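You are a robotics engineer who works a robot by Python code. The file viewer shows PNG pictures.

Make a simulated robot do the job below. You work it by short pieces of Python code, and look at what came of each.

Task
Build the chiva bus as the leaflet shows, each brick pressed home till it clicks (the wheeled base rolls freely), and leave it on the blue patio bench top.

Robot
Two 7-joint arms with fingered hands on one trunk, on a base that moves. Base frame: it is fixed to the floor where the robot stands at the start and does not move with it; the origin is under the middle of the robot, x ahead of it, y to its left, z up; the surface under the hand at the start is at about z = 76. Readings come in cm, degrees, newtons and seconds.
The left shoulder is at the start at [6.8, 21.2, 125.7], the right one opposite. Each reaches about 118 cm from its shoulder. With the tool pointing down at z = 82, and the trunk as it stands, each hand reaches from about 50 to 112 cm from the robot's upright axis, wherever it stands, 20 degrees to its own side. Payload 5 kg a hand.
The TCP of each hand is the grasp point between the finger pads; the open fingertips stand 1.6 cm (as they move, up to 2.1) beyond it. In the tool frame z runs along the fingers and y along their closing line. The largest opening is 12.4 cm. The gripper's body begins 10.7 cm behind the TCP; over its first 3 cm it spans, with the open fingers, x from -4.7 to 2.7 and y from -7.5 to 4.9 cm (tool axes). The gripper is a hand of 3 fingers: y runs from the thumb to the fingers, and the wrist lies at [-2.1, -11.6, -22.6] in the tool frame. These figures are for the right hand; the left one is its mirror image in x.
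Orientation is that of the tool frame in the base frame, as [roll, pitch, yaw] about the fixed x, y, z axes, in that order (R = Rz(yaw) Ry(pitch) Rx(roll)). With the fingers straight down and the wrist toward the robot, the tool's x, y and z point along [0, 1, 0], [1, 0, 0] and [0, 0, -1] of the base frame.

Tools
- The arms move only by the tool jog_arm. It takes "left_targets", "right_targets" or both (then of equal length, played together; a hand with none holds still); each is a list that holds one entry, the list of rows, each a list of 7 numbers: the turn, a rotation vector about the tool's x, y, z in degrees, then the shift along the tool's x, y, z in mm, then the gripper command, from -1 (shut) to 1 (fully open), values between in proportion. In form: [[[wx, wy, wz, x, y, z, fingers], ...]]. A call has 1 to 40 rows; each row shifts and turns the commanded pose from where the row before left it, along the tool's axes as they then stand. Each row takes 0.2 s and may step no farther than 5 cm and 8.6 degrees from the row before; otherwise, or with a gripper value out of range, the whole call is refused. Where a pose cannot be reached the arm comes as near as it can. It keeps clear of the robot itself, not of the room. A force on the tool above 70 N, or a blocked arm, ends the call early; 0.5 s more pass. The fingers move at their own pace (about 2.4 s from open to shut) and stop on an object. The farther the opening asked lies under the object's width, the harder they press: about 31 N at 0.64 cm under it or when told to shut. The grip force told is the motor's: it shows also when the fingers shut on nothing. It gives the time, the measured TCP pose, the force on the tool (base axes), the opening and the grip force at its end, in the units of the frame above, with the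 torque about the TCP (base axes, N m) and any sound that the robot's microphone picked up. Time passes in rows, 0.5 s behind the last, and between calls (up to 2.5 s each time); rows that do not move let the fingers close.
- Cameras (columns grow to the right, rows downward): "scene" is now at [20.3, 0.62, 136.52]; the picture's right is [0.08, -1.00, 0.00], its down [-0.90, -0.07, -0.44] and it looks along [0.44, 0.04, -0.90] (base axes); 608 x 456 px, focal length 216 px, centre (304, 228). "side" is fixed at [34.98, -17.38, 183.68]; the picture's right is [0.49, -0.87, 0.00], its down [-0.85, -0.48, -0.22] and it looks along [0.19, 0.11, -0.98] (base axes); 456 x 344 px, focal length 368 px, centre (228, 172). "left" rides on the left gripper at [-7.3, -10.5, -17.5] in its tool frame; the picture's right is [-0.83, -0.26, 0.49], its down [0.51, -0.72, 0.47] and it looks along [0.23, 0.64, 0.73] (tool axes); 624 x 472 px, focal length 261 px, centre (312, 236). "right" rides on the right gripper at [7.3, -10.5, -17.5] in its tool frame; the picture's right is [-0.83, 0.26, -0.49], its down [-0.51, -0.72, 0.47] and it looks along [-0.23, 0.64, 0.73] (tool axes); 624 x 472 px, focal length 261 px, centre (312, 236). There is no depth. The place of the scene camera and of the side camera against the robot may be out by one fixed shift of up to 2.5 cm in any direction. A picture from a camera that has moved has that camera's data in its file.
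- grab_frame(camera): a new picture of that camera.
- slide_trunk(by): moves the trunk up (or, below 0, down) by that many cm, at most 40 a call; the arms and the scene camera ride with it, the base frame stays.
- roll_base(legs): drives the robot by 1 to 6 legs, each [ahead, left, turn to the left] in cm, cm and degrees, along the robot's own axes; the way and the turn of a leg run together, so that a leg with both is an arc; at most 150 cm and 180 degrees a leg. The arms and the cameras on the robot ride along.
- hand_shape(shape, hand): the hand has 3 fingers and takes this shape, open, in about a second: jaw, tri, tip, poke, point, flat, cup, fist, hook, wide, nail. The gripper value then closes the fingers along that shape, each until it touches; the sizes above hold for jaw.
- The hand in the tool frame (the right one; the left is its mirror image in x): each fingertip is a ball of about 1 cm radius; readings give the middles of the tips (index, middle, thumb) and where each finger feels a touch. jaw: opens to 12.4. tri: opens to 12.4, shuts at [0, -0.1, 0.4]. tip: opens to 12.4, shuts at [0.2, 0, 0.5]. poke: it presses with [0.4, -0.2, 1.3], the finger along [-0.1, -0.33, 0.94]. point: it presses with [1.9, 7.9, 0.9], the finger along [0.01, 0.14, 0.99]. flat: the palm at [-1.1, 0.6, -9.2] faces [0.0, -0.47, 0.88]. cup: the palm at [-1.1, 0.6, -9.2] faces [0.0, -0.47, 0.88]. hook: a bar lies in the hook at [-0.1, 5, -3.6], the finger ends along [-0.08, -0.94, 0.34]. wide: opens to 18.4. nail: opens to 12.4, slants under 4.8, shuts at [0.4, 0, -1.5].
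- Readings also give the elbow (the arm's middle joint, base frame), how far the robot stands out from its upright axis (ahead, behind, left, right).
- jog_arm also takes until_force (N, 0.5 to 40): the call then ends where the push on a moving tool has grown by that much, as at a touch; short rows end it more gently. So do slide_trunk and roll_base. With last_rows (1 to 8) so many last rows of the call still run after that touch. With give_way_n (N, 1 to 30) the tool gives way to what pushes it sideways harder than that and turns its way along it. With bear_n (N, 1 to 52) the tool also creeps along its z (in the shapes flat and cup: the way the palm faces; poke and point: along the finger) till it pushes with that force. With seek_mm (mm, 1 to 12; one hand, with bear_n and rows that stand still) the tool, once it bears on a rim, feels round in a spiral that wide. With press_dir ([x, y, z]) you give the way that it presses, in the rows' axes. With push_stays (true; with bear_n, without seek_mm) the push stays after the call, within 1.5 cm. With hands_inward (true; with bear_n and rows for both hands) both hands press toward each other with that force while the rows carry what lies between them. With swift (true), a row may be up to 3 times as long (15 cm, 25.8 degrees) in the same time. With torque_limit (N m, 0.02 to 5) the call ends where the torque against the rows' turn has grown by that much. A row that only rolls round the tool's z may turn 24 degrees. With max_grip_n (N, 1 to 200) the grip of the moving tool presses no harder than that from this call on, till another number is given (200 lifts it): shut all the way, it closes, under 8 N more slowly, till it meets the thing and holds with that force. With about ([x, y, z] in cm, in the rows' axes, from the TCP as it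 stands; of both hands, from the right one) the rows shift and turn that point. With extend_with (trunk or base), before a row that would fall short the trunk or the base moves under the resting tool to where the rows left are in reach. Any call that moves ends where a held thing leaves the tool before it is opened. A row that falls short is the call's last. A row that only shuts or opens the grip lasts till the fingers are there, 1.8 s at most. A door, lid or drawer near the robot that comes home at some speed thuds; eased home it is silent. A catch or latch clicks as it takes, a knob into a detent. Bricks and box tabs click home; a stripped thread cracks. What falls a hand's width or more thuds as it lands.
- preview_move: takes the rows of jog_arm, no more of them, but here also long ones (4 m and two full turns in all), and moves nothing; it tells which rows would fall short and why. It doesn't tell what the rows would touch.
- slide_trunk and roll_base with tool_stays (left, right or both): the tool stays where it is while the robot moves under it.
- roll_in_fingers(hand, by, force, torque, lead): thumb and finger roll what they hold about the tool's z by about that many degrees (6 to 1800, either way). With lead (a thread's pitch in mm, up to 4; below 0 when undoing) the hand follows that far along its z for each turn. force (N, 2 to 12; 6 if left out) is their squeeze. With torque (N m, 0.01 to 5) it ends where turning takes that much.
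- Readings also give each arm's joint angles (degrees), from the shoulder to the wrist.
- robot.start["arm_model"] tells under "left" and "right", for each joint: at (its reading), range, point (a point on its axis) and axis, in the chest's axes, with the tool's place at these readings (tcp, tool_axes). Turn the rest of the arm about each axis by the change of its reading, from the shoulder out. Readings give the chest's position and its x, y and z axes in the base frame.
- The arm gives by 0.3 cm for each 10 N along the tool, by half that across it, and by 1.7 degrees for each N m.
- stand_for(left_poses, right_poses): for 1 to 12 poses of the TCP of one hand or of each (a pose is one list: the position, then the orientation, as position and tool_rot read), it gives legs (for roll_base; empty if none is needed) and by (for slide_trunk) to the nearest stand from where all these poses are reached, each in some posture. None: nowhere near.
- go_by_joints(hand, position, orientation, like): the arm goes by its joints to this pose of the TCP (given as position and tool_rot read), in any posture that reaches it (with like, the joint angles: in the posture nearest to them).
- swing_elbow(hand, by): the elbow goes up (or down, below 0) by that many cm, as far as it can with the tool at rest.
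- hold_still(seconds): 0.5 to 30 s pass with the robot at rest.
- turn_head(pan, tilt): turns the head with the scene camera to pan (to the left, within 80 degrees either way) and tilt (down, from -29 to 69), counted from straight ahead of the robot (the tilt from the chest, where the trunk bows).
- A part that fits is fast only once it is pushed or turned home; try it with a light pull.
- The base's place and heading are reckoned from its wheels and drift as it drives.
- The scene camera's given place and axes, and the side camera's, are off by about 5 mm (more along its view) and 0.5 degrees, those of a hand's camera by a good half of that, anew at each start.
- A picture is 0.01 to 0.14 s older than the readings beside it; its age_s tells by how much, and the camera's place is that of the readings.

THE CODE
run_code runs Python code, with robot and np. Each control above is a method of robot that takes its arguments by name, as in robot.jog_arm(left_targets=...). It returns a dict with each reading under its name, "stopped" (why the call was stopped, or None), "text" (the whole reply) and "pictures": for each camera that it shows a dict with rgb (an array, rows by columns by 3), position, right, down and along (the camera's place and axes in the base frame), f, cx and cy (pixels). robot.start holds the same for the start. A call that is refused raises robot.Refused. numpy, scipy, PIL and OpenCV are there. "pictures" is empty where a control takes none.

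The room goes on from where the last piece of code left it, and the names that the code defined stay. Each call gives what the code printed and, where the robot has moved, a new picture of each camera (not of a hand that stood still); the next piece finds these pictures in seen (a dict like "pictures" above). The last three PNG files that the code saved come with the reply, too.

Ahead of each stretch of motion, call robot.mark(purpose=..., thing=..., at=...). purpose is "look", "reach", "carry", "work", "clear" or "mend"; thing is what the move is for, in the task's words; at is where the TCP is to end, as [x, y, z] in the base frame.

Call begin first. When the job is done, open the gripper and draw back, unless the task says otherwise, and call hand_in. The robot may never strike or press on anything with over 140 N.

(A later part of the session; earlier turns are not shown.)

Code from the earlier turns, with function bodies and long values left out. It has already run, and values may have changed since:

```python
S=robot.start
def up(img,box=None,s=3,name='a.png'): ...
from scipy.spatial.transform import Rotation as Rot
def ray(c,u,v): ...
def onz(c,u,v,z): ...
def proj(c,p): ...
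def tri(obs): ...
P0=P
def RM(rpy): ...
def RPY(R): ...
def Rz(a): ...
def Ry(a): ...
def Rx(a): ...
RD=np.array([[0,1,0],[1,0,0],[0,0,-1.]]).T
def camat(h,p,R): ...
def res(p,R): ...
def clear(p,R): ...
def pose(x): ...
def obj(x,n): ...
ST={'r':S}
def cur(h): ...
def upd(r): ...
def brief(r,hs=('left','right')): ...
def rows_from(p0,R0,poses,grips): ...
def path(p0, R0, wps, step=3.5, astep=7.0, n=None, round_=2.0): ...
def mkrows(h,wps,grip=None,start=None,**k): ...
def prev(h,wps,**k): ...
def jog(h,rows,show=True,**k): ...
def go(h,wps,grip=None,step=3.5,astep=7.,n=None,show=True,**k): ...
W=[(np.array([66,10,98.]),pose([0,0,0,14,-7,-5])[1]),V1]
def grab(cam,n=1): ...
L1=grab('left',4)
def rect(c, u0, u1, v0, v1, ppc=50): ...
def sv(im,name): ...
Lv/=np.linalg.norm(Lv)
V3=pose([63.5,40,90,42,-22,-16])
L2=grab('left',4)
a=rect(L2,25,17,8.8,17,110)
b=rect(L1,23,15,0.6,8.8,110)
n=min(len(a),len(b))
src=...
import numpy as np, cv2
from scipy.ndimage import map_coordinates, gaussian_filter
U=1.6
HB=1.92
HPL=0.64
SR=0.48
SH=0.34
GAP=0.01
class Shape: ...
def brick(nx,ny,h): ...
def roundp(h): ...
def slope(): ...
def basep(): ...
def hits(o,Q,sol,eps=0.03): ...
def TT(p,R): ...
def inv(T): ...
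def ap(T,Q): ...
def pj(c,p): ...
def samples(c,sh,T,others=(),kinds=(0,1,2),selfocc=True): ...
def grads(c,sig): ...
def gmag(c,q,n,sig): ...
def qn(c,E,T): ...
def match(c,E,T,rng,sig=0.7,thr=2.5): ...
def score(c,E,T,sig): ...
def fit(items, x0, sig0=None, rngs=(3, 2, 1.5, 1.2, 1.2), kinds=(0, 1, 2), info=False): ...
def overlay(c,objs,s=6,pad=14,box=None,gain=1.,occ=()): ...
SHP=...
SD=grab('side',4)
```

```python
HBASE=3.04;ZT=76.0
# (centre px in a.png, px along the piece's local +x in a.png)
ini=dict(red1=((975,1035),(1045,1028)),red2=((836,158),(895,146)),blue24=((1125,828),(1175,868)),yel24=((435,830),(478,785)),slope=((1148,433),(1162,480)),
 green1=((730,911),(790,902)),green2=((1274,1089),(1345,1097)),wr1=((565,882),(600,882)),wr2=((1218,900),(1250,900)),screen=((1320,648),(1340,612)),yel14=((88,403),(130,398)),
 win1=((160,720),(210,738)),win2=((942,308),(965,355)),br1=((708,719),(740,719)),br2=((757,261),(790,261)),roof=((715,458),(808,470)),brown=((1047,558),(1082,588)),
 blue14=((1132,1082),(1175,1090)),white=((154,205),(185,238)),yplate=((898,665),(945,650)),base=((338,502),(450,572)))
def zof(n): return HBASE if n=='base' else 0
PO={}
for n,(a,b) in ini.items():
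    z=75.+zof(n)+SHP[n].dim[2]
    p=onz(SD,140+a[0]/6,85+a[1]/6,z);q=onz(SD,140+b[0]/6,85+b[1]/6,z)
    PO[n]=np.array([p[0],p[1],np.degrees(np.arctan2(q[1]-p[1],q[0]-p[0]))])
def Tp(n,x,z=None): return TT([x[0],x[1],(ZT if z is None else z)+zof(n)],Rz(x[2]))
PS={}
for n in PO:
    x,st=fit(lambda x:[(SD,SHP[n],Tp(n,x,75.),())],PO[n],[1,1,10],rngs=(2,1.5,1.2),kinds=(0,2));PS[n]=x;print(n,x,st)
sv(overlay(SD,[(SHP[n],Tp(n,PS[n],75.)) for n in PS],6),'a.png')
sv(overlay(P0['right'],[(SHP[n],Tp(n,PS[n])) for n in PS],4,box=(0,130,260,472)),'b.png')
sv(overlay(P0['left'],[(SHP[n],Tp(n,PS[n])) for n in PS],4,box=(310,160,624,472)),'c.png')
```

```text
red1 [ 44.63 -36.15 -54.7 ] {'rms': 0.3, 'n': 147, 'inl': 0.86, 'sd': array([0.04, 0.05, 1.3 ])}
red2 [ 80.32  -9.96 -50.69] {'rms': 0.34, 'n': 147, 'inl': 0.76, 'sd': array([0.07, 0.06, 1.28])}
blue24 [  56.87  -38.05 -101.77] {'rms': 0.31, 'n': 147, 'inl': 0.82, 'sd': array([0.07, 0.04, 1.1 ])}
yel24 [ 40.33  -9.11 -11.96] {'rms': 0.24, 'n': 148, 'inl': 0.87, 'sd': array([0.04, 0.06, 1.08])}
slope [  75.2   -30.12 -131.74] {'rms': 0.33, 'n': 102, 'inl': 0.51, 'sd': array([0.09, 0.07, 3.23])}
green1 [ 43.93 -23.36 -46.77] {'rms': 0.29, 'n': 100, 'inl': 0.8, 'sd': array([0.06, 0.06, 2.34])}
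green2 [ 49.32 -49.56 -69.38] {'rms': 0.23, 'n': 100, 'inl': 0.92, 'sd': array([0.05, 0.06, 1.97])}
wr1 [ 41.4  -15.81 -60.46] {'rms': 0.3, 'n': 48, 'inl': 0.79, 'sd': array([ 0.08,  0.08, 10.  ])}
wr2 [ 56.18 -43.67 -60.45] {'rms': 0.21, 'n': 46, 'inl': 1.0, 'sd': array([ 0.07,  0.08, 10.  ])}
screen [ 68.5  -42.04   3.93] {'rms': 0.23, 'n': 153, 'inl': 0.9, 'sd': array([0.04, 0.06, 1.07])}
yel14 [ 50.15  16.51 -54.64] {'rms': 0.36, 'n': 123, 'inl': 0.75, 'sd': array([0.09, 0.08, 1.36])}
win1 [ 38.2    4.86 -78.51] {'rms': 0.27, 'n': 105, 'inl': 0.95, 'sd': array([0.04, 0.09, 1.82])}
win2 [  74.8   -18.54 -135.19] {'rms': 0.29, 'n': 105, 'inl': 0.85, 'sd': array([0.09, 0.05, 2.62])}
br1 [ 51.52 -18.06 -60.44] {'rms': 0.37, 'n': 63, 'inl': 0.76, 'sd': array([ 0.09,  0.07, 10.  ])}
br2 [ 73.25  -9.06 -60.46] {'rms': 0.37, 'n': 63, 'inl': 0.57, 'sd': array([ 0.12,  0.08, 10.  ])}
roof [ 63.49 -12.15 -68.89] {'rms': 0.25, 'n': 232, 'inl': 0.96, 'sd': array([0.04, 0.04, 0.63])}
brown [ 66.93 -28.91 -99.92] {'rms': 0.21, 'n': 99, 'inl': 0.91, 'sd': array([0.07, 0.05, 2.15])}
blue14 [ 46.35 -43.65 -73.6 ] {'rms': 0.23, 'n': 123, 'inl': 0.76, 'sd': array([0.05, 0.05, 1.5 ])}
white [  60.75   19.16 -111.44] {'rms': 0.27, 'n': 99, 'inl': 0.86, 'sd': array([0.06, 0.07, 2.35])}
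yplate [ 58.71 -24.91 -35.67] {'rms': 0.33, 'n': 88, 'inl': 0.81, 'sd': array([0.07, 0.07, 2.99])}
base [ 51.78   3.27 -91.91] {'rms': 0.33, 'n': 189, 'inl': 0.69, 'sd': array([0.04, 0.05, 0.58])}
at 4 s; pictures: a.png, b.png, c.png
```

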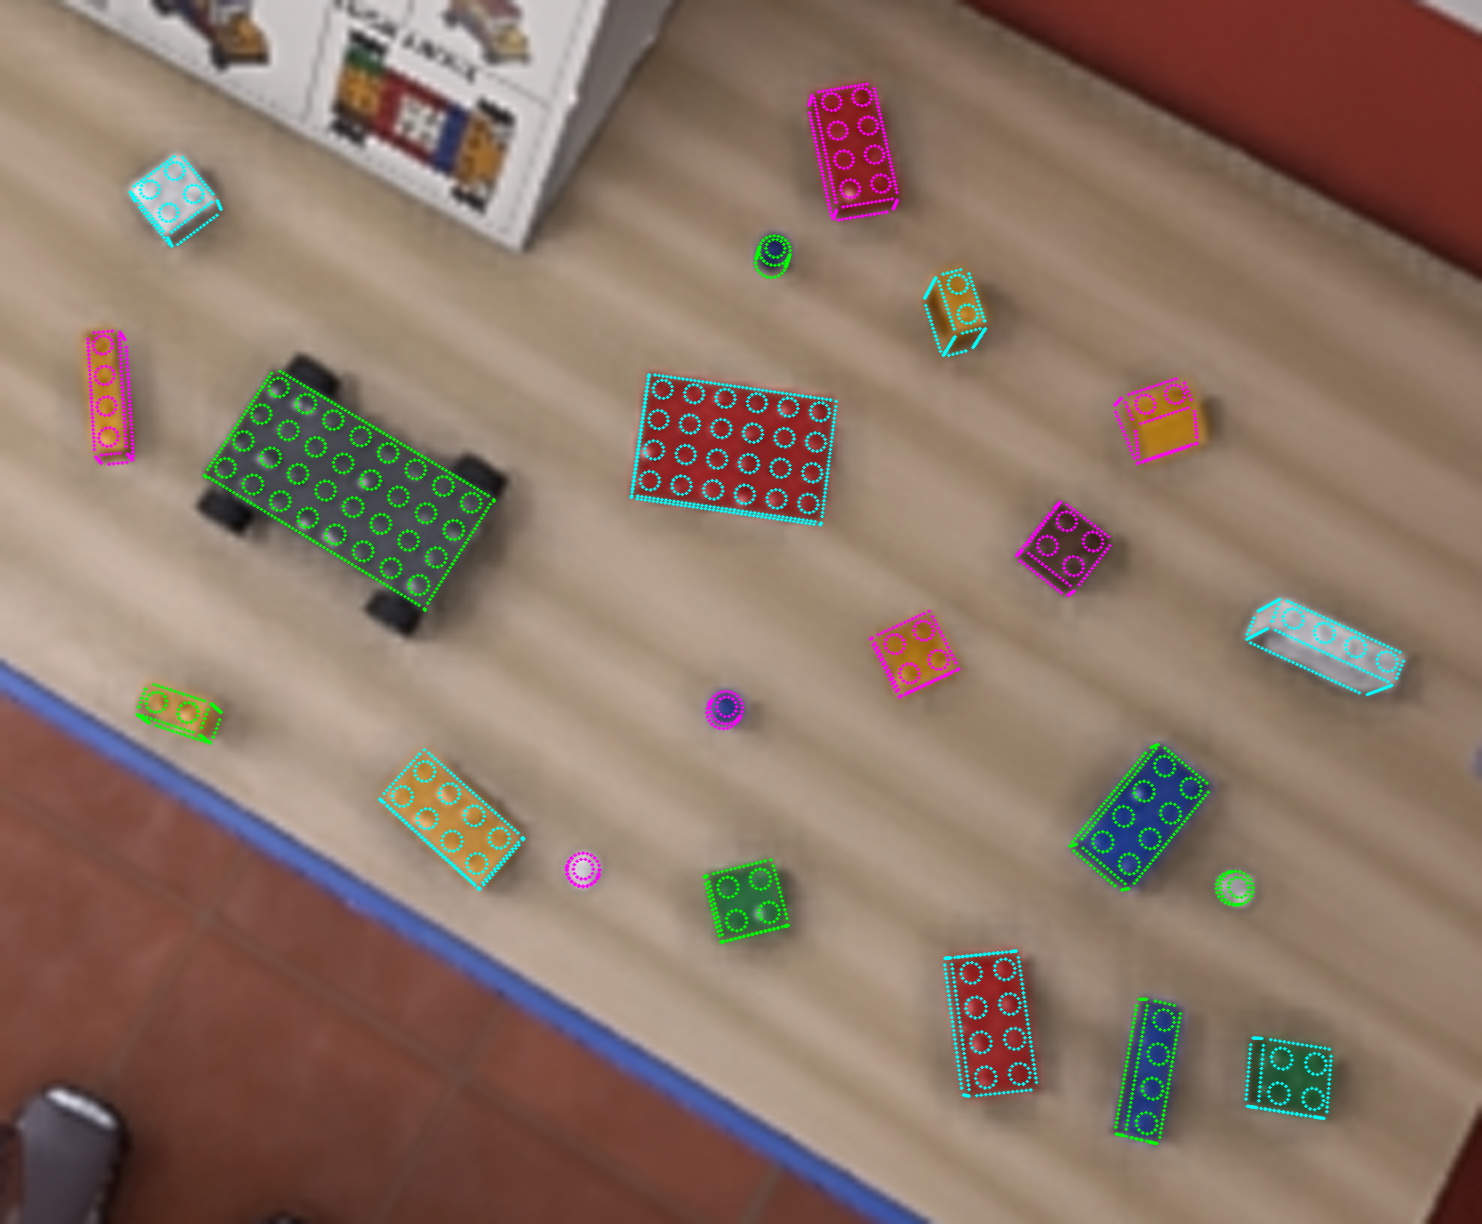

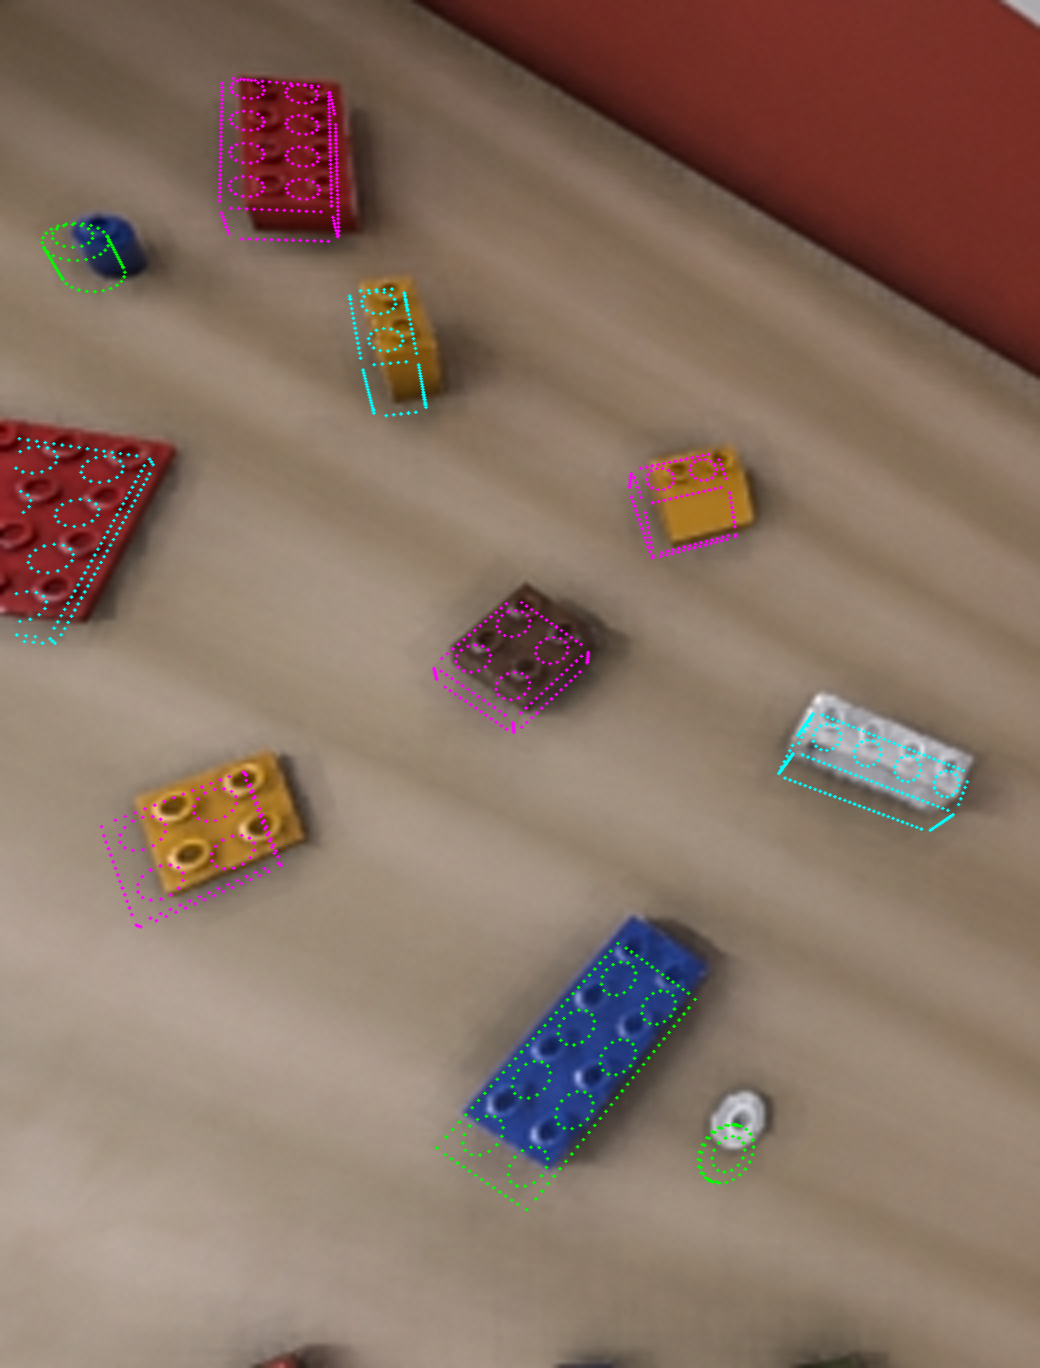

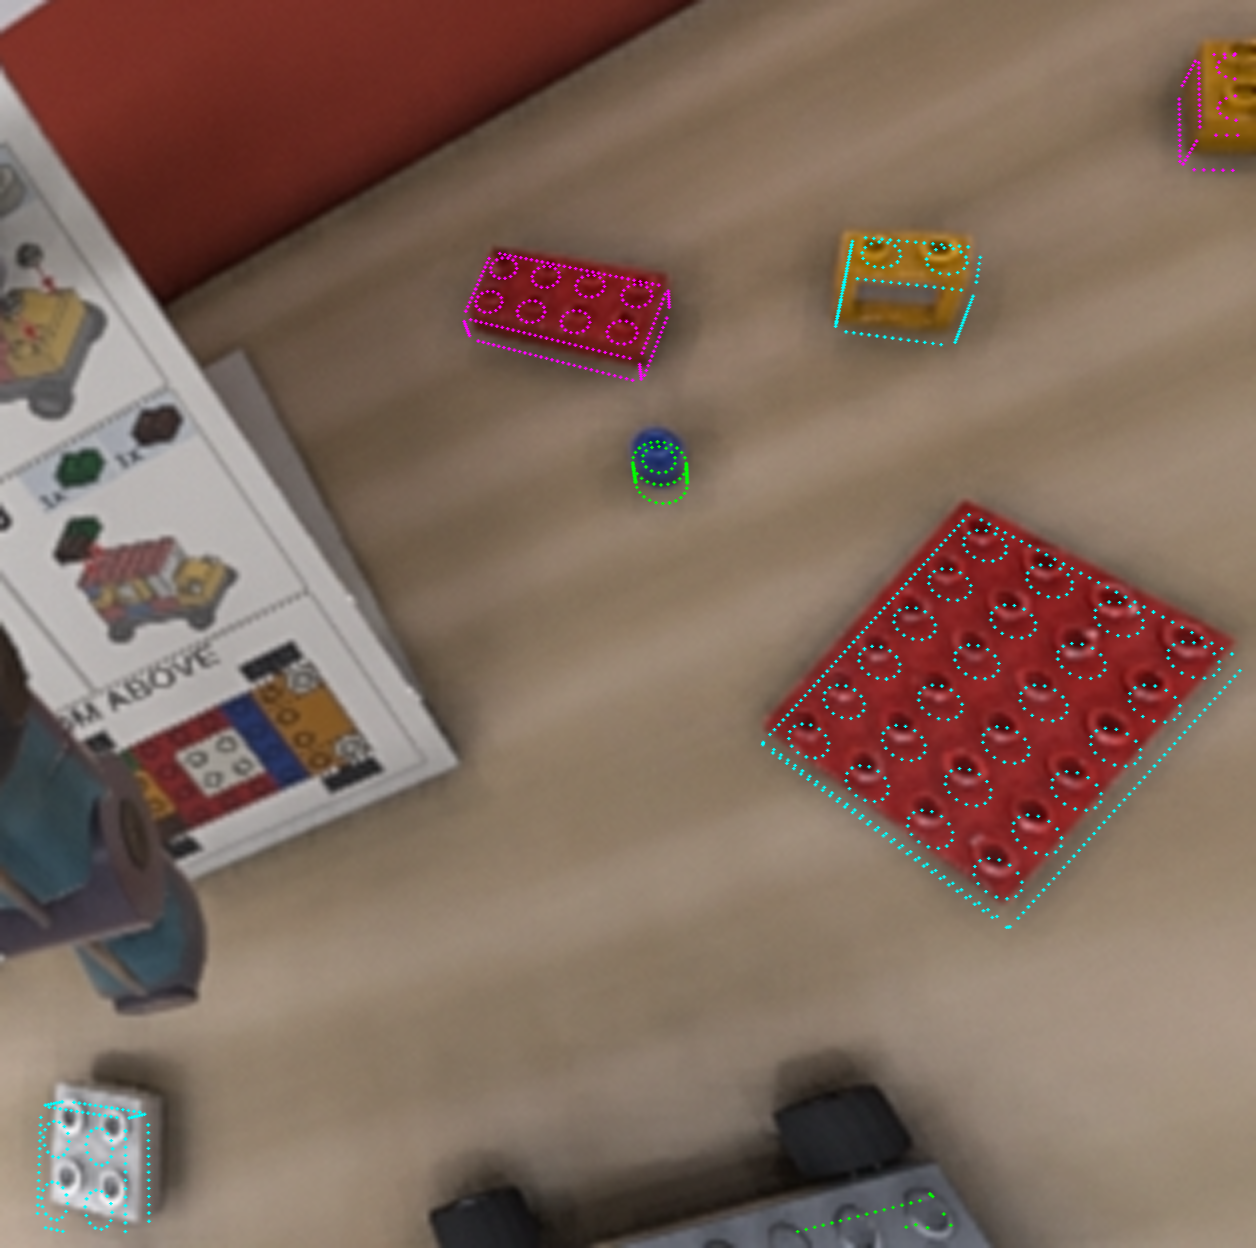

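```python
def coarse(c,sh,Tf,x0,r=1.2,d=.15,kinds=(0,2),ot=()):
    E=samples(c,sh,Tf(x0),ot,kinds);best=(-1,None)
    for dx in np.arange(-r,r+.01,d):
        for dy in np.arange(-r,r+.01,d):
            x=np.array(x0,float);x[0]+=dx;x[1]+=dy;s=score(c,E,Tf(x),1.0)
            if s>best[0]: best=(s,x)
    return best[1]
vis={'right':['red2','br2','win2','slope','brown','screen','yplate','blue24','wr2'],'left':['red2','br2','win2','roof','white']}
PH={}
def Ts(n,x,z=76.):
    T=Tp(n,x,z);T[:3,:3]*=x[3];return T
for h in vis:
    for n in vis[h]:
        c=P0[h];x=coarse(c,SHP[n],lambda x:Tp(n,x),PS[n]+[.8,0,0])
        x,st=fit(lambda x:[(c,SHP[n],Ts(n,x),())],[*x,1],[1,1,10,.1],kinds=(0,2));PH[h,n]=x
        print(h,n,x[:3],x[3].round(3),x[:3]-PS[n],st['rms'],st['inl'])
for n in['roof','base','red1','yel24','blue24','red2']:
    x,st=fit(lambda x:[(SD,SHP[n],Ts(n,x,75.),())],[*PS[n],1],[1,1,10,.1],rngs=(2,1.5,1.2),kinds=(0,2));print('side',n,x[3].round(3),st['inl'])
sv(overlay(P0['right'],[(SHP[n],Ts(n,PH['right',n])) for n in vis['right']],5,box=(0,130,260,440)),'b.png')
sv(overlay(P0['left'],[(SHP[n],Ts(n,PH['left',n])) for n in vis['left']],5,box=(310,200,624,472)),'c.png')
```

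```text
right red2 [ 80.85 -10.2  -48.7 ] 0.965 [ 0.54 -0.25  1.99] 0.31 0.88
right br2 [ 74.04  -9.21 -60.46] 0.911 [ 0.79 -0.16  0.  ] 0.2 0.97
right win2 [  75.54  -18.57 -131.69] 0.944 [ 0.74 -0.03  3.5 ] 0.3 0.86
right slope [  76.05  -30.39 -130.27] 0.963 [ 0.85 -0.27  1.47] 0.34 0.71
right brown [ 67.66 -28.84 -99.87] 0.968 [0.73 0.07 0.04] 0.29 0.73
right screen [ 69.2  -41.8    2.03] 1.0 [ 0.7   0.24 -1.91] 0.26 0.82
right yplate [ 59.57 -25.05 -36.51] 0.988 [ 0.86 -0.14 -0.83] 0.25 0.98
right blue24 [  57.82  -38.03 -100.47] 0.989 [0.95 0.02 1.3 ] 0.15 0.99
right wr2 [ 57.1  -43.53 -60.45] 0.981 [0.91 0.14 0.  ] 0.23 0.93
left red2 [ 80.62 -10.24 -48.16] 0.969 [ 0.3  -0.28  2.53] 0.31 0.76
left br2 [ 73.78  -9.32 -60.46] 0.92 [ 0.53 -0.26 -0.  ] 0.23 0.9
left win2 [  75.15  -18.63 -135.11] 0.941 [ 0.35 -0.1   0.08] 0.26 0.81
left roof [ 63.97 -12.42 -68.59] 0.984 [ 0.47 -0.27  0.3 ] 0.22 0.86
left white [  61.15   18.42 -112.05] 1.007 [ 0.41 -0.74 -0.6 ] 0.29 0.76
side roof 0.991 0.97
side base 1.029 0.73
side red1 0.994 0.84
side yel24 0.982 0.93
side blue24 0.982 0.83
side red2 0.982 0.77
at 4 s; pictures: b.png, c.png
```

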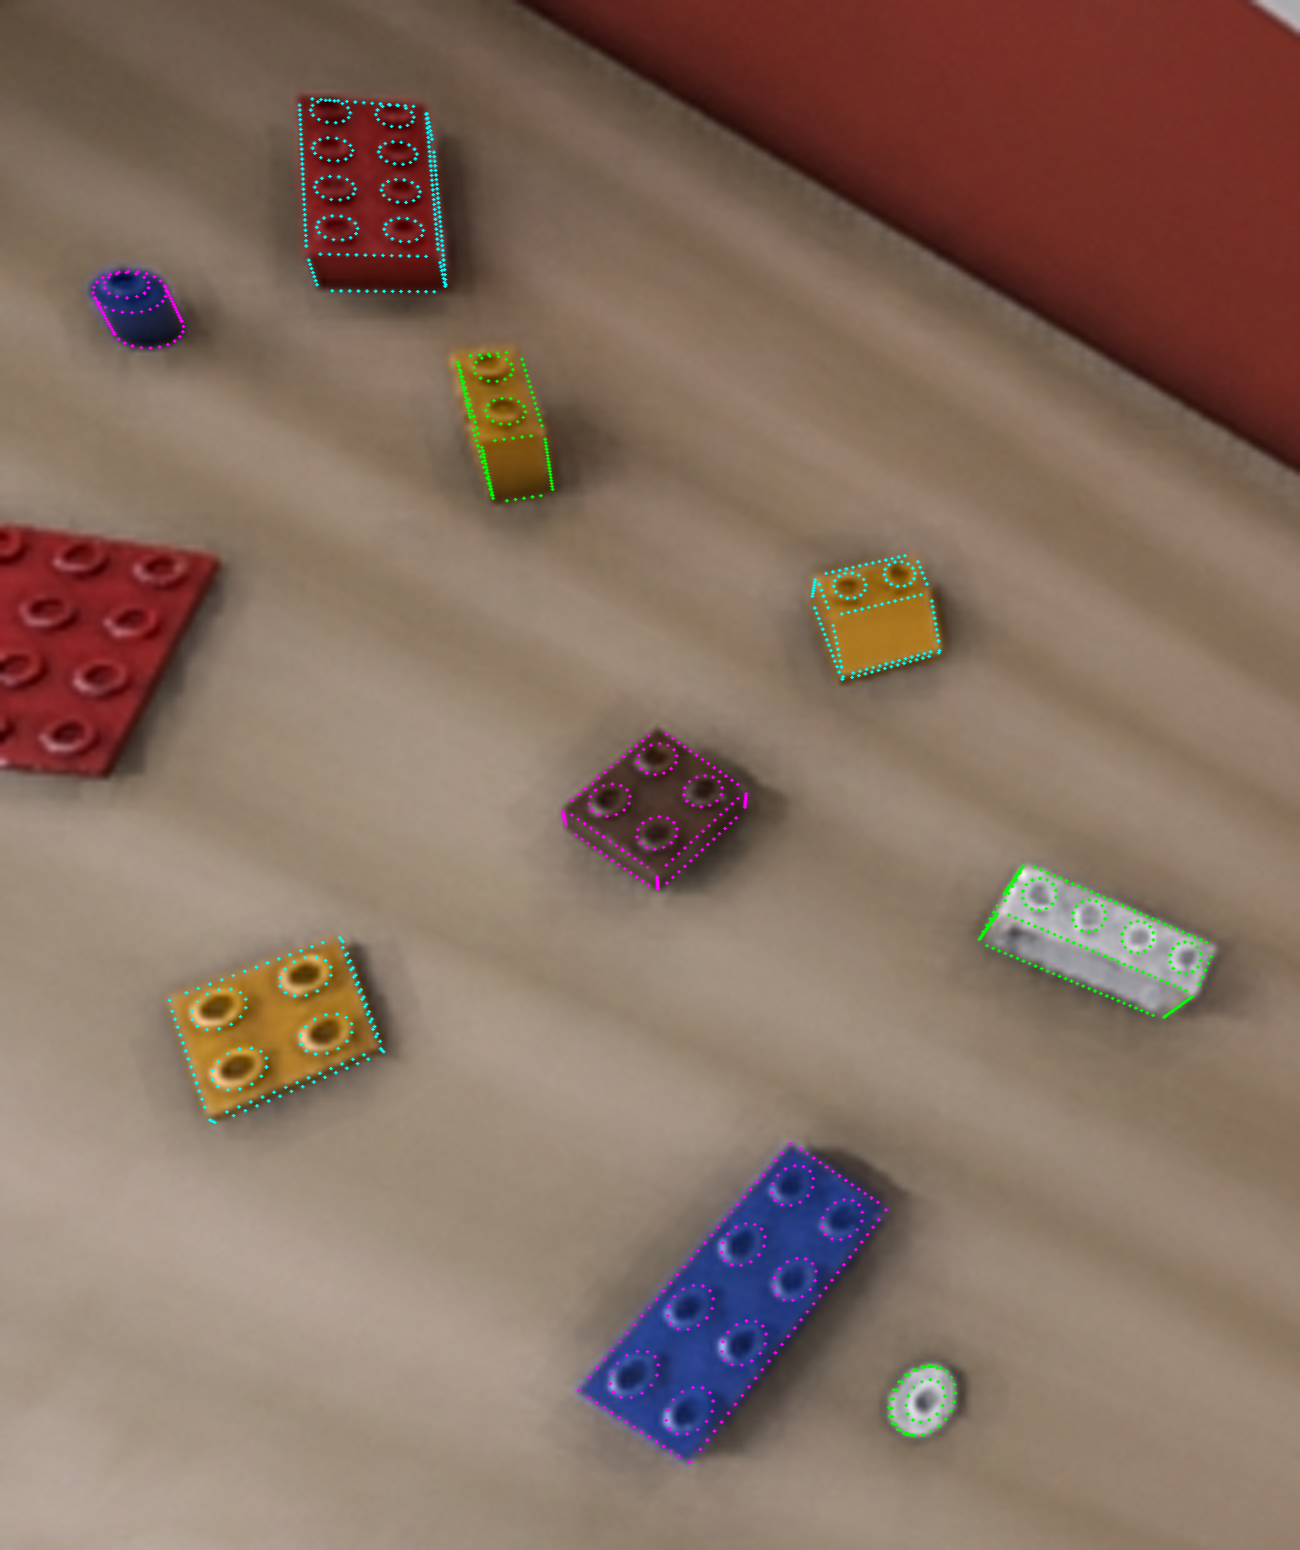

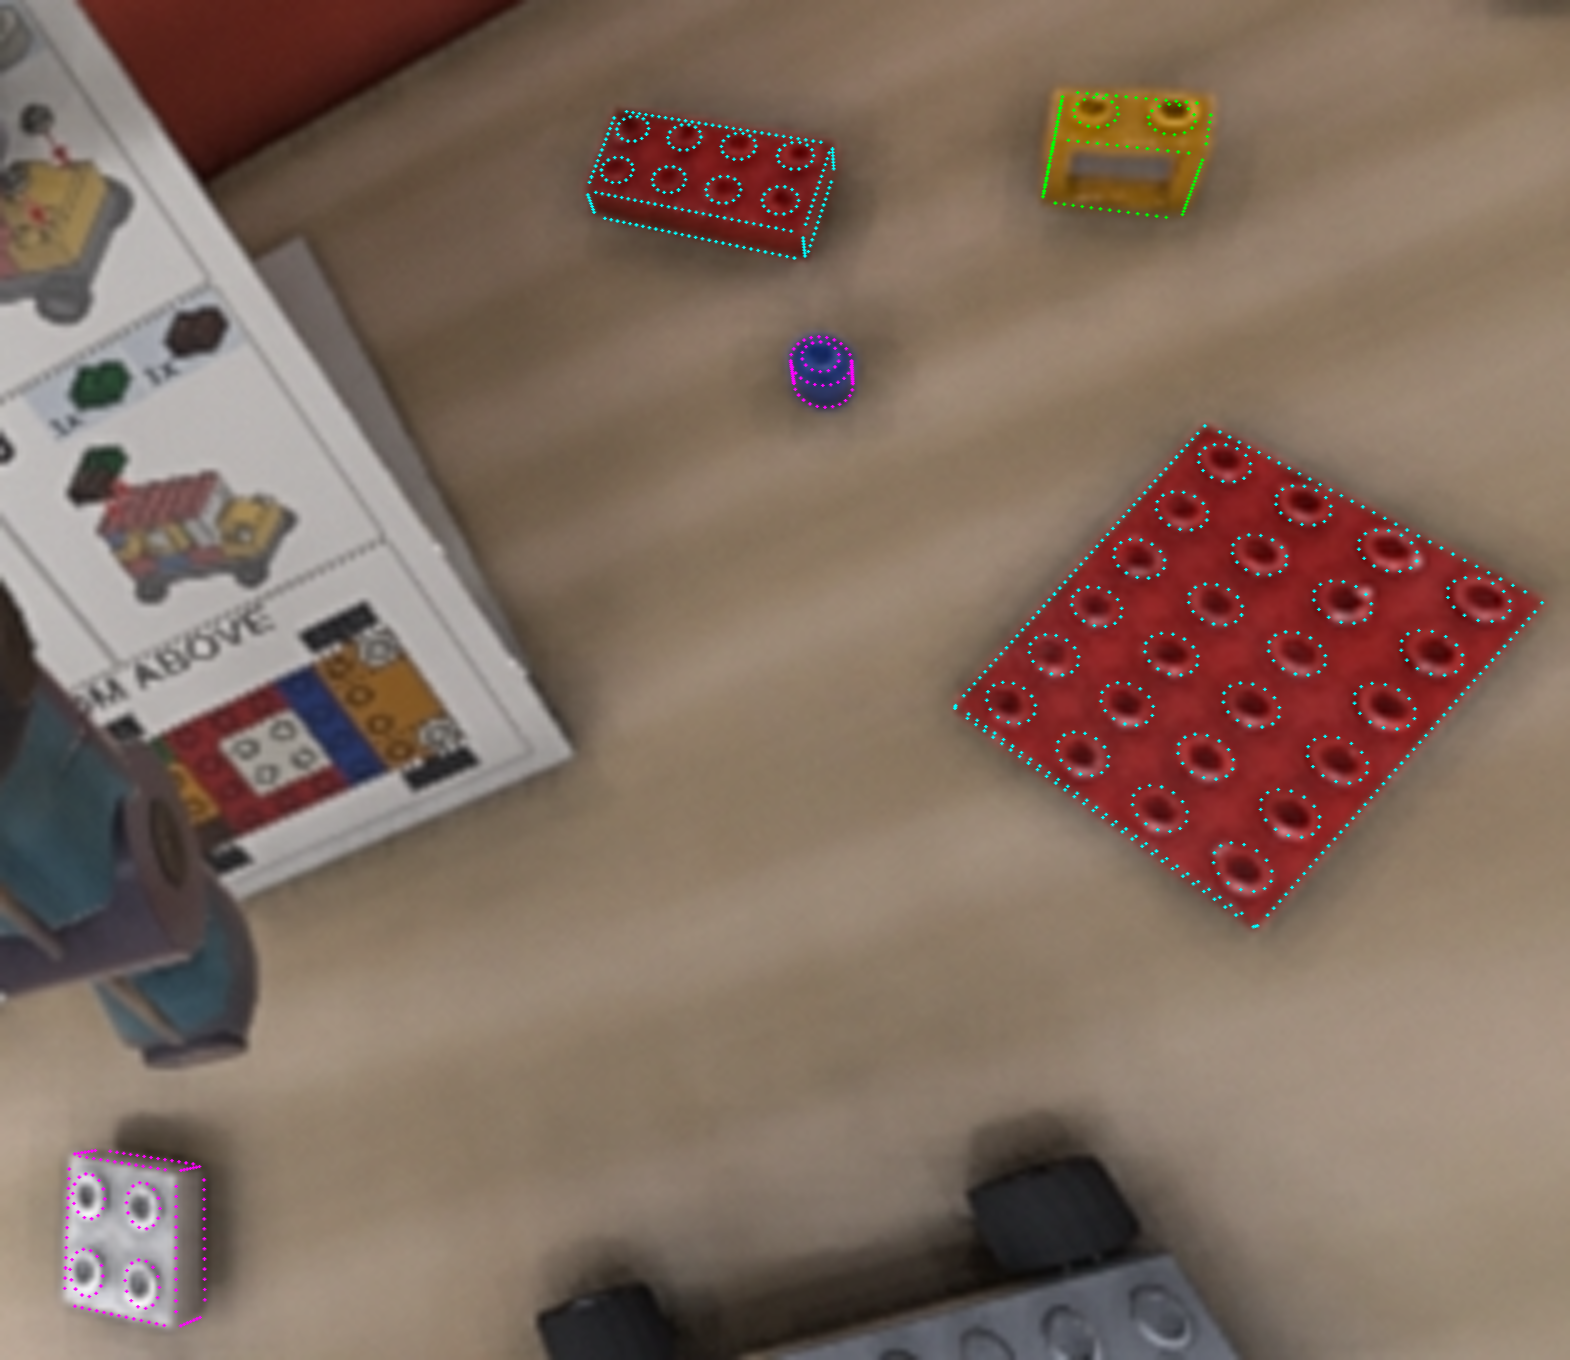

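```python
# bring side-camera poses into the hand cameras' frame (affine fit)
A=np.array([[*PS[n][:2],1] for (h,n) in PH]);B=np.array([PH[k][:2]-PS[k[1]][:2] for k in PH])
A0=A-np.r_[A[:,:2].mean(0),0];co=np.linalg.solve(A0.T@A0+np.diag([300,300,0]),A0.T@B)
POS={n:np.r_[PS[n][:2]+(np.r_[PS[n][:2]-A[:,:2].mean(0),1])@co,PS[n][2]] for n in PS}
for (h,n),x in PH.items():
    if h=='right' or n in('roof','white'): POS[n][2]=x[2]
for n in POS: print(n,POS[n])
def RP(psi): return Rz(psi)@RD
def P6(p,psi): return [float(v) for v in(*p,*RPY(RP(psi)))]
picks=dict(red1=35,blue24=-10,yel24=78,red2=41,slope=-40,green1=43,green2=21,wr1=45,wr2=30,screen=3,win1=11,win2=-43)
rp=[P6([*POS[n][:2],78],a) for n,a in picks.items()]
lp=[P6([*POS[n][:2],78],a) for n,a in dict(yel14=35,white=-22,br1=-20,br2=-20,base=-2).items()]
r=robot.stand_for(right_poses=rp);print(r['text'])
r=robot.stand_for(left_poses=lp);print(r['text'])
r=robot.stand_for(right_poses=[P6([52,y,z],a) for y in(-2,8) for z in(81,89) for a in(-2,88)]);print(r['text'])
# back edge of bench / wall from the hand cameras
for u,v in((105,130),(259,224),(328,266)): print('edge R',onz(P0['right'],u,v,76))
for u,v in((353,236),(484,160)): print('edge L',onz(P0['left'],u,v,76))
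up(P0['right']['rgb'],(0,0,420,472),3,'a.png')
```

```text
red1 [ 45.55 -36.14 -54.7 ]
red2 [ 80.82 -10.2  -48.7 ]
blue24 [  57.73  -38.   -100.47]
yel24 [ 41.09  -9.43 -11.96]
slope [  75.89  -30.12 -130.27]
green1 [ 44.77 -23.51 -46.77]
green2 [ 50.32 -49.38 -69.38]
wr1 [ 42.19 -16.05 -60.46]
wr2 [ 57.09 -43.55 -60.45]
screen [ 69.32 -41.91   2.03]
yel14 [ 50.66  15.89 -54.64]
win1 [ 38.86   4.36 -78.51]
win2 [  75.41  -18.68 -131.69]
br1 [ 52.27 -18.26 -60.44]
br2 [ 73.79  -9.32 -60.46]
roof [ 64.12 -12.4  -68.59]
brown [ 67.66 -28.95 -99.87]
blue14 [ 47.32 -43.54 -73.6 ]
white [  61.16   18.53 -112.05]
yplate [ 59.46 -25.01 -36.51]
base [ 52.37   2.82 -91.91]
legs: []
by: 0.0
legs: []
by: 0.0
legs: []
by: 0.0
edge R [91.64 -6.78 76.  ]
edge R [ 90.98 -40.04  76.  ]
edge R [ 90.64 -58.39  76.  ]
edge L [91.18  3.76 76.  ]
edge L [ 91.05 -22.76  76.  ]
at 4 s; pictures: scene, side, a.png
```

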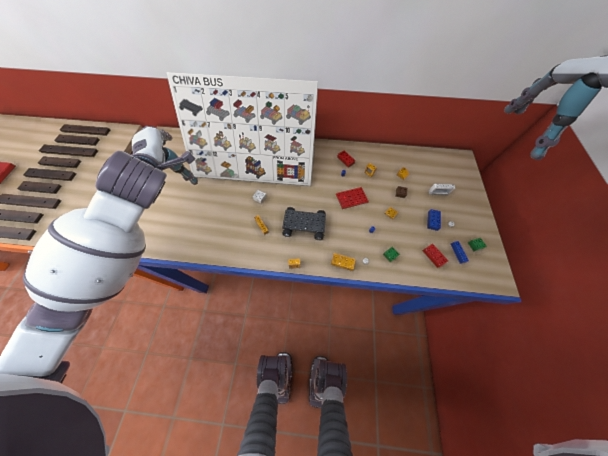

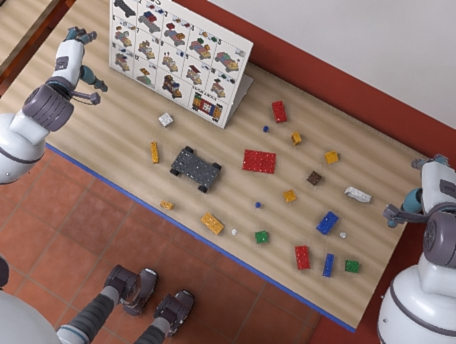

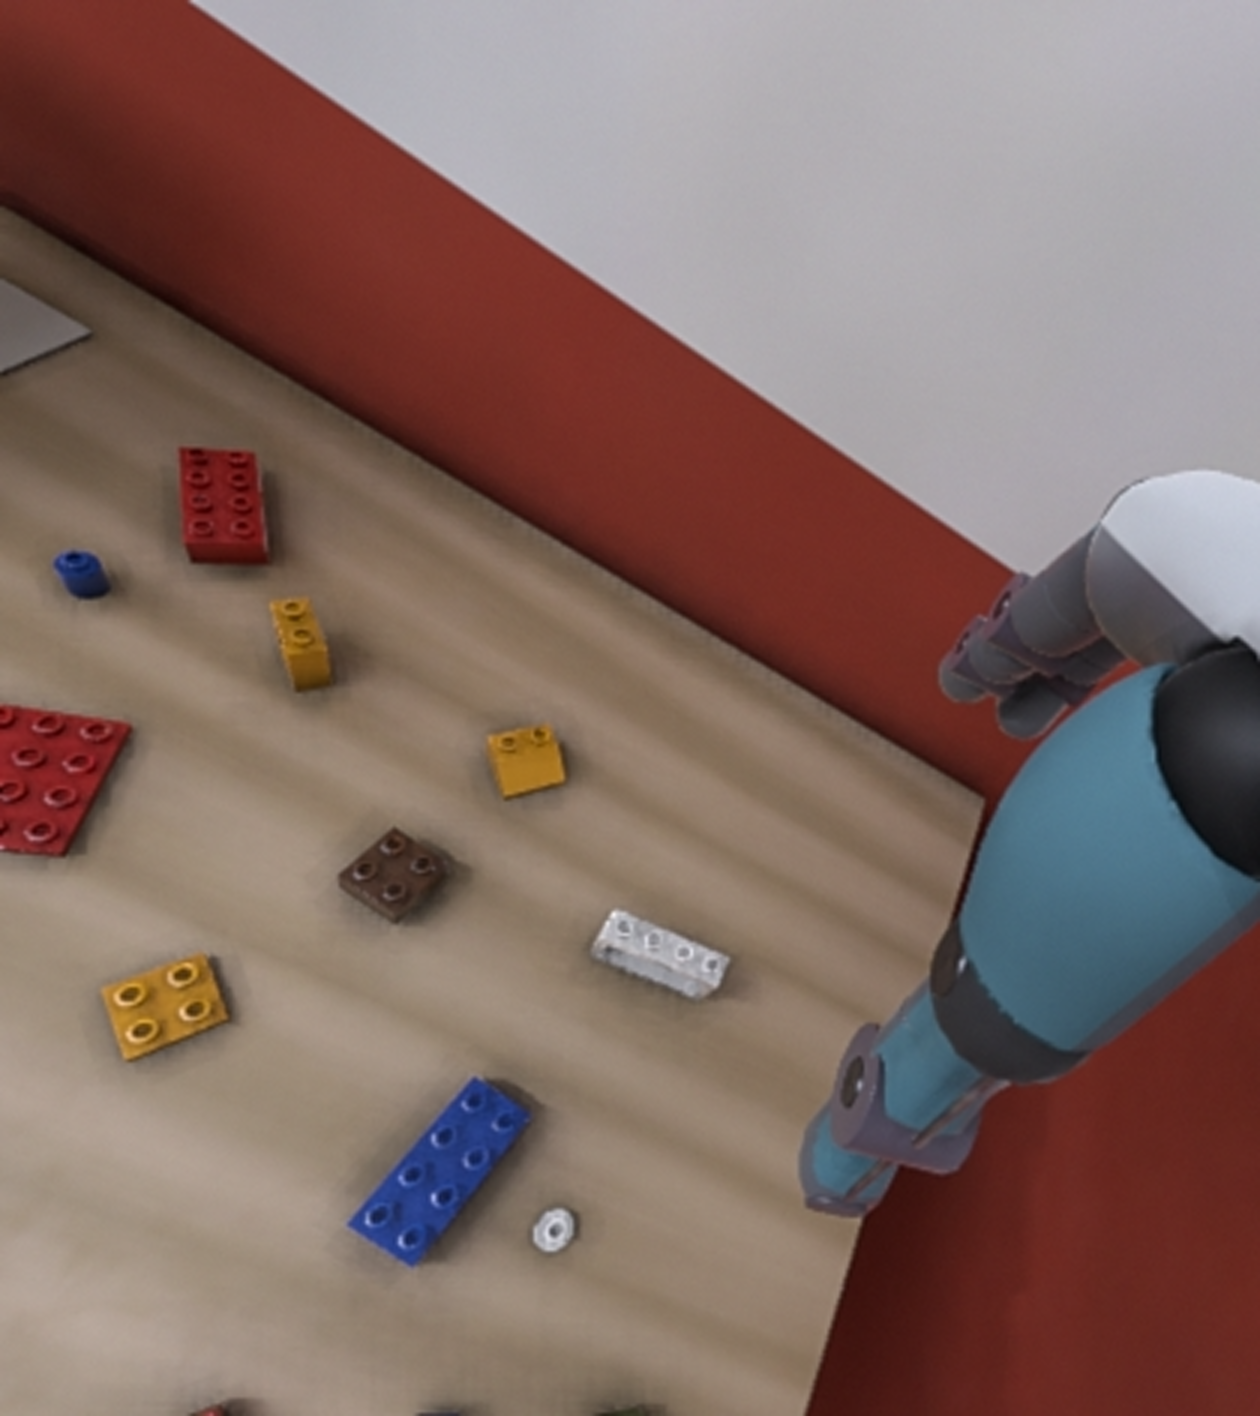

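```python
AM=S['arm_model'];CHP=np.array(S['chest position']);CHR=np.array(S['chest axes']).T
def fk(h,q,off=np.zeros(3),chp=None):
    m=AM[h];R=np.eye(3);t=np.zeros(3);pts=[];axs=[]
    for i in range(7):
        a=np.array(m['axis'][i]);p=np.array(m['point'][i]);pts.append(R@p+t);axs.append(R@a)
        Ri=Rot.from_rotvec(a/np.linalg.norm(a)*np.radians(q[i]-m['at'][i])).as_matrix()
        t=t+R@(p-Ri@p);R=R@Ri
    c=(CHP if chp is None else chp)+off
    return CHR@(R@np.array(m['tcp'])+t)+c,CHR@R@np.array(m['tool_axes']).T,np.array(pts)@CHR.T+c,np.array(axs)@CHR.T
def ikstep(h,q,p,R,off=np.zeros(3),kn=0.,qr=None,it=6):
    q=np.array(q,float);lim=np.array(AM[h]['range'])
    for k in range(it):
        pp,RR,pts,axs=fk(h,q,off);e=np.r_[(p-pp)/100,Rot.from_matrix(R@RR.T).as_rotvec()*.3]
        J=np.vstack([np.cross(axs,pp-pts).T/100,axs.T*.3]);free=np.ones(7,bool)
        for _ in range(3):
            Jf=J*free;Ji=Jf.T@np.linalg.inv(Jf@Jf.T+1e-5*np.eye(6));dq=np.degrees(Ji@e)
            if k==0 and kn: dq+=kn*free*((np.eye(7)-Ji@Jf)@((qr if qr is not None else lim.mean(1))-q))
            bad=((q+dq<lim[:,0])|(q+dq>lim[:,1]))&free
            if not bad.any(): break
            free&=~bad
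        q=np.clip(q+dq,lim[:,0],lim[:,1])
    return q,np.linalg.norm(e)*100
def simpath(h,q,wps,off=np.zeros(3),**k):
    p0,R0=fk(h,q,off)[:2];out=[]
    for p,R in path(p0,R0,wps,step=2.5,astep=5):
        q,e=ikstep(h,q,p,R,off,**k);out.append((q,e,fk(h,q,off)[2]))
    return out
print(fk('left',ST['r']['left_joint angles'])[0],ST['r']['left_position'])
for kn,qr in((0,None),(.05,None),(.2,None),(.05,np.array(AM['left']['at']))):
    o=simpath('left',S['left_joint angles'],W,kn=kn,qr=qr);o2=simpath('left',o[-1][0],[V3],kn=kn,qr=qr)
    print(kn,o[-1][0].round(0),o[-1][2][3],o2[-1][0].round(0),o2[-1][2][3])
print('real [33.5, 22.2, -27.0, 133.0, -27.0, -93.6, 67.6] [15.9, 37.77, 81.77]',ST['r']['left_joint angles'],ST['r']['left_elbow'])
```

```text
[63.48 40.21 90.09] [63.49, 40.13, 90.05]
0 [ 34.  23. -28. 133. -27. -94.  68.] [16.38 38.05 81.76] [ 21.  41.  -3. 132.  -4. -77.  69.] [ 7.28 52.34 89.14]
0.05 [ 31.  17. -23. 133. -29. -91.  62.] [14.4  33.71 79.96] [ 21.  25.   6. 132.  -6. -76.  51.] [ 7.09 41.44 82.15]
0.2 [ 27.   5. -16. 133. -34. -84.  50.] [11.15 24.28 77.97] [ 24.  10.  13. 132.  -8. -74.  35.] [ 8.82 30.46 78.62]
0.05 [ 34.  22. -27. 133. -27. -94.  68.] [16.33 37.94 81.71] [ 21.  37.  -1. 132.  -5. -77.  65.] [ 7.05 50.18 87.41]
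real [33.5, 22.2, -27.0, 133.0, -27.0, -93.6, 67.6] [15.9, 37.77, 81.77] [20.6, 40.2, -1.9, 131.7, -3.9, -77.0, 68.1] [7.32, 52.0, 88.87]
at 4 s; pictures: none, as the robot has not moved
```

```python
def tour(h,seq,off,q0,verbose=False):
    q=np.array(q0,float);lim=np.array(AM[h]['range']);res_=[]
    for name,p,psi in seq:
        p=np.array(p,float);pc=fk(h,q,off)[0]
        o=simpath(h,q,[(pc+[0,0,max(0,87-pc[2])],fk(h,q,off)[1]),(np.r_[p[:2],max(p[2]+3,87)],RP(psi)),(p,RP(psi))],off);q=o[-1][0]
        ey=min(x[2][3][1] for x in o);em=max(x[1] for x in o);mg=np.minimum(q-lim[:,0],lim[:,1]-q)
        # clearance of elbow/forearm to bench (x>35,z<76)
        cl=min(np.hypot(max(0,35-P_[0]),max(0,P_[2]-76)) for x in o for P_ in (x[2][3],x[2][4],(x[2][4]+x[2][5])/2))
        res_.append((ey,em,mg.min(),cl))
        if verbose: print(f'{name:8s}',q.round(0),'elbow',o[-1][2][3].round(0),'err %.2f margin %.0f cl %.0f'%(em,mg.min(),cl))
    r=np.array(res_);return r[:,0].min(),r[:,1].max(),r[:,2].min(),r[:,3].min()
B0=POS['base']
def pl(X,z): return [B0[0],B0[1]-(X-4)*1.6,z]
seq=[]
for n,a,X,z,b in[('red1',35,5,81,-2),('blue24',-10,3,81,-2),('yel24',78,7,81,-2),('red2',41,1,81,-2),('slope',-40,7,83,-2),('green1',43,3,83,-2),('wr1',60,7.5,82,60),('wr2',30,7.5,82,30),('screen',3,5.5,85,88),('win1',11,3,85,-2),('win2',-43,3,85,-2),('roof',21,3,86,-2),('green2',21,1,87,88),('brown',-10,1,87,88),('blue14',16,5.5,87,-2),('yplate',54,1,89,88)]:
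    seq+=[(n,[*POS[n][:2],78],a),('  put',pl(X,z),b)]
for off in([0,0,0],[-8,10,0],[-12,12,0],[-12,18,0],[-16,14,0]):
    print(off,np.round(tour('right',seq,np.array(off,float),S['right_joint angles']),2))
tour('right',seq,np.array([-12,14,0.]),S['right_joint angles'],True)
```

```text
[0, 0, 0] [-69.07   3.01   0.    10.12]
[-8, 10, 0] [-55.18   1.04   6.28  14.37]
[-12, 12, 0] [-50.98   0.     9.79  15.41]
[-12, 18, 0] [-45.7    0.     8.56  16.01]
[-16, 14, 0] [-48.77   0.    13.79  17.12]
red1     [ 18.  46.  15. 105.  69. -73. -36.] elbow [ -6. -42.  93.] err 0.00 margin 39 cl 24
  put    [ 40.  22. -25. 121.   7. -92.  34.] elbow [  9. -23.  83.] err 0.00 margin 23 cl 18
blue24   [ 33.  39.   5. 100.  32. -72.  12.] elbow [  3. -37.  89.] err 0.00 margin 43 cl 18
  put    [ 41.  20. -28. 121.   5. -93.  35.] elbow [ 10. -22.  83.] err 0.00 margin 22 cl 18
yel24    [ 32.  46. -15. 117.  75. -78. -47.] elbow [  2. -41.  92.] err 0.00 margin 27 cl 18
  put    [ 39.  26. -24. 122.  11. -90.  34.] elbow [  8. -27.  84.] err 0.00 margin 22 cl 19
red2     [ 72.  22. -24.  59.  53. -68. -36.] elbow [ 30. -24.  97.] err 0.00 margin 45 cl 19
  put    [ 44.  20. -34. 120.   4. -94.  40.] elbow [ 12. -21.  83.] err 0.00 margin 21 cl 17
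slope    [ 60.  26. -14.  76.   4. -79.  45.] elbow [ 22. -27.  92.] err 0.00 margin 36 cl 17
  put    [ 41.  27. -24. 123.  13. -92.  35.] elbow [ 10. -27.  85.] err 0.00 margin 21 cl 17
green1   [ 20.  51.   0. 114.  67. -66. -26.] elbow [ -5. -44.  95.] err 0.00 margin 30 cl 20
  put    [ 45.  23. -31. 122.   8. -95.  40.] elbow [ 12. -24.  84.] err 0.00 margin 20 cl 18
wr1      [ 25.  54. -10. 117.  73. -66. -35.] elbow [ -2. -45.  97.] err 0.00 margin 27 cl 18
  put    [ 49.  40. -27. 111.  63. -75. -23.] elbow [ 12. -37.  92.] err 0.00 margin 33 cl 21
wr2      [ 38.  54.  -4.  83.  75. -64. -37.] elbow [  4. -46.  99.] err 0.00 margin 51 cl 21
  put    [ 44.  38. -26. 119.  40. -76.  10.] elbow [ 10. -36.  90.] err 0.00 margin 25 cl 21
screen   [ 53.  45. -12.  75.  49. -61.  -6.] elbow [ 14. -40.  97.] err 0.00 margin 54 cl 21
  put    [ 58.  36. -31. 104.  77. -87. -47.] elbow [ 19. -34.  94.] err 0.00 margin 28 cl 21
win1     [ 29.  32. -33. 135.   9. -86.  36.] elbow [  1. -31.  84.] err 0.00 margin 9 cl 22
  put    [ 46.  23. -31. 123.   9. -98.  39.] elbow [ 14. -24.  85.] err 0.00 margin 17 cl 18
win2     [ 61.  20. -20.  80.  -2. -87.  55.] elbow [ 24. -22.  90.] err 0.00 margin 28 cl 16
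  put    [ 46.  22. -31. 123.   9. -98.  39.] elbow [ 13. -24.  85.] err 0.00 margin 17 cl 16
roof     [ 49.  34. -20.  99.  39. -71.   2.] elbow [ 14. -33.  90.] err 0.00 margin 44 cl 17
  put    [ 48.  23. -31. 124.  10. -99.  40.] elbow [ 14. -24.  85.] err 0.00 margin 16 cl 18
green2   [ 22.  55.  11.  88.  74. -63. -32.] elbow [ -3. -47.  99.] err 0.00 margin 52 cl 19
  put    [ 61.  30. -35. 105.  73. -88. -41.] elbow [ 22. -30.  93.] err 0.00 margin 27 cl 21
brown    [ 49.  38. -14.  91.  28. -70.  23.] elbow [ 13. -36.  92.] err 0.00 margin 45 cl 18
  put    [ 62.  31. -35. 105.  74. -87. -41.] elbow [ 22. -30.  93.] err 0.00 margin 28 cl 19
blue14   [ 13.  56.  13. 101.  67. -59. -17.] elbow [ -7. -47.  99.] err 0.00 margin 43 cl 21
  put    [ 49.  31. -31. 125.  17. -97.  43.] elbow [ 14. -30.  88.] err 0.00 margin 18 cl 20
yplate   [ 50.  50. -22.  89.  79. -68. -44.] elbow [ 11. -43.  98.] err 0.00 margin 47 cl 21
  put    [ 65.  33. -38. 106.  77. -85. -38.] elbow [ 23. -32.  96.] err 0.00 margin 30 cl 23
at 4 s; pictures: none, as the robot has not moved
```

```python
robot.mark(purpose='reach',thing='red 2x4 brick',at=[54.6,-30.9,104.1])
r=upd(robot.roll_base(legs=[[-12,14,0]]));brief(r);print(r['robot x, y, heading'],r['chest position'],r['chest axes'],r['stands out'])
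```

```text
t 6.4 stopped None
left [51.63, 54.64, 90.15] [157.0, 14.7, 125.8] F [1.3, 0.0, 0.6] T [-0.01, -0.01, -0.02] w 12.34 gf 0.0 q [20.7, 40.1, -2.1, 131.7, -4.1, -77.0, 68.1]
right [54.77, -30.4, 104.33] [-179.9, 0.1, 90.1] F [0.6, 0.5, 0.1] T [-0.02, -0.02, -0.01] w 12.37 gf 0.1 q [48.9, 51.7, 2.6, 116.3, 50.8, -94.8, 19.0]
[-11.82, 14.48, 0.2] [-7.02, 14.51, 126.54] [[0.9013, 0.0007, -0.4331], [-0.001, 1.0, -0.0005], [0.4331, 0.0009, 0.9013]] [76.0, 26.0, 61.3, 68.1]
at 6 s; pictures: scene, right, left, side
```

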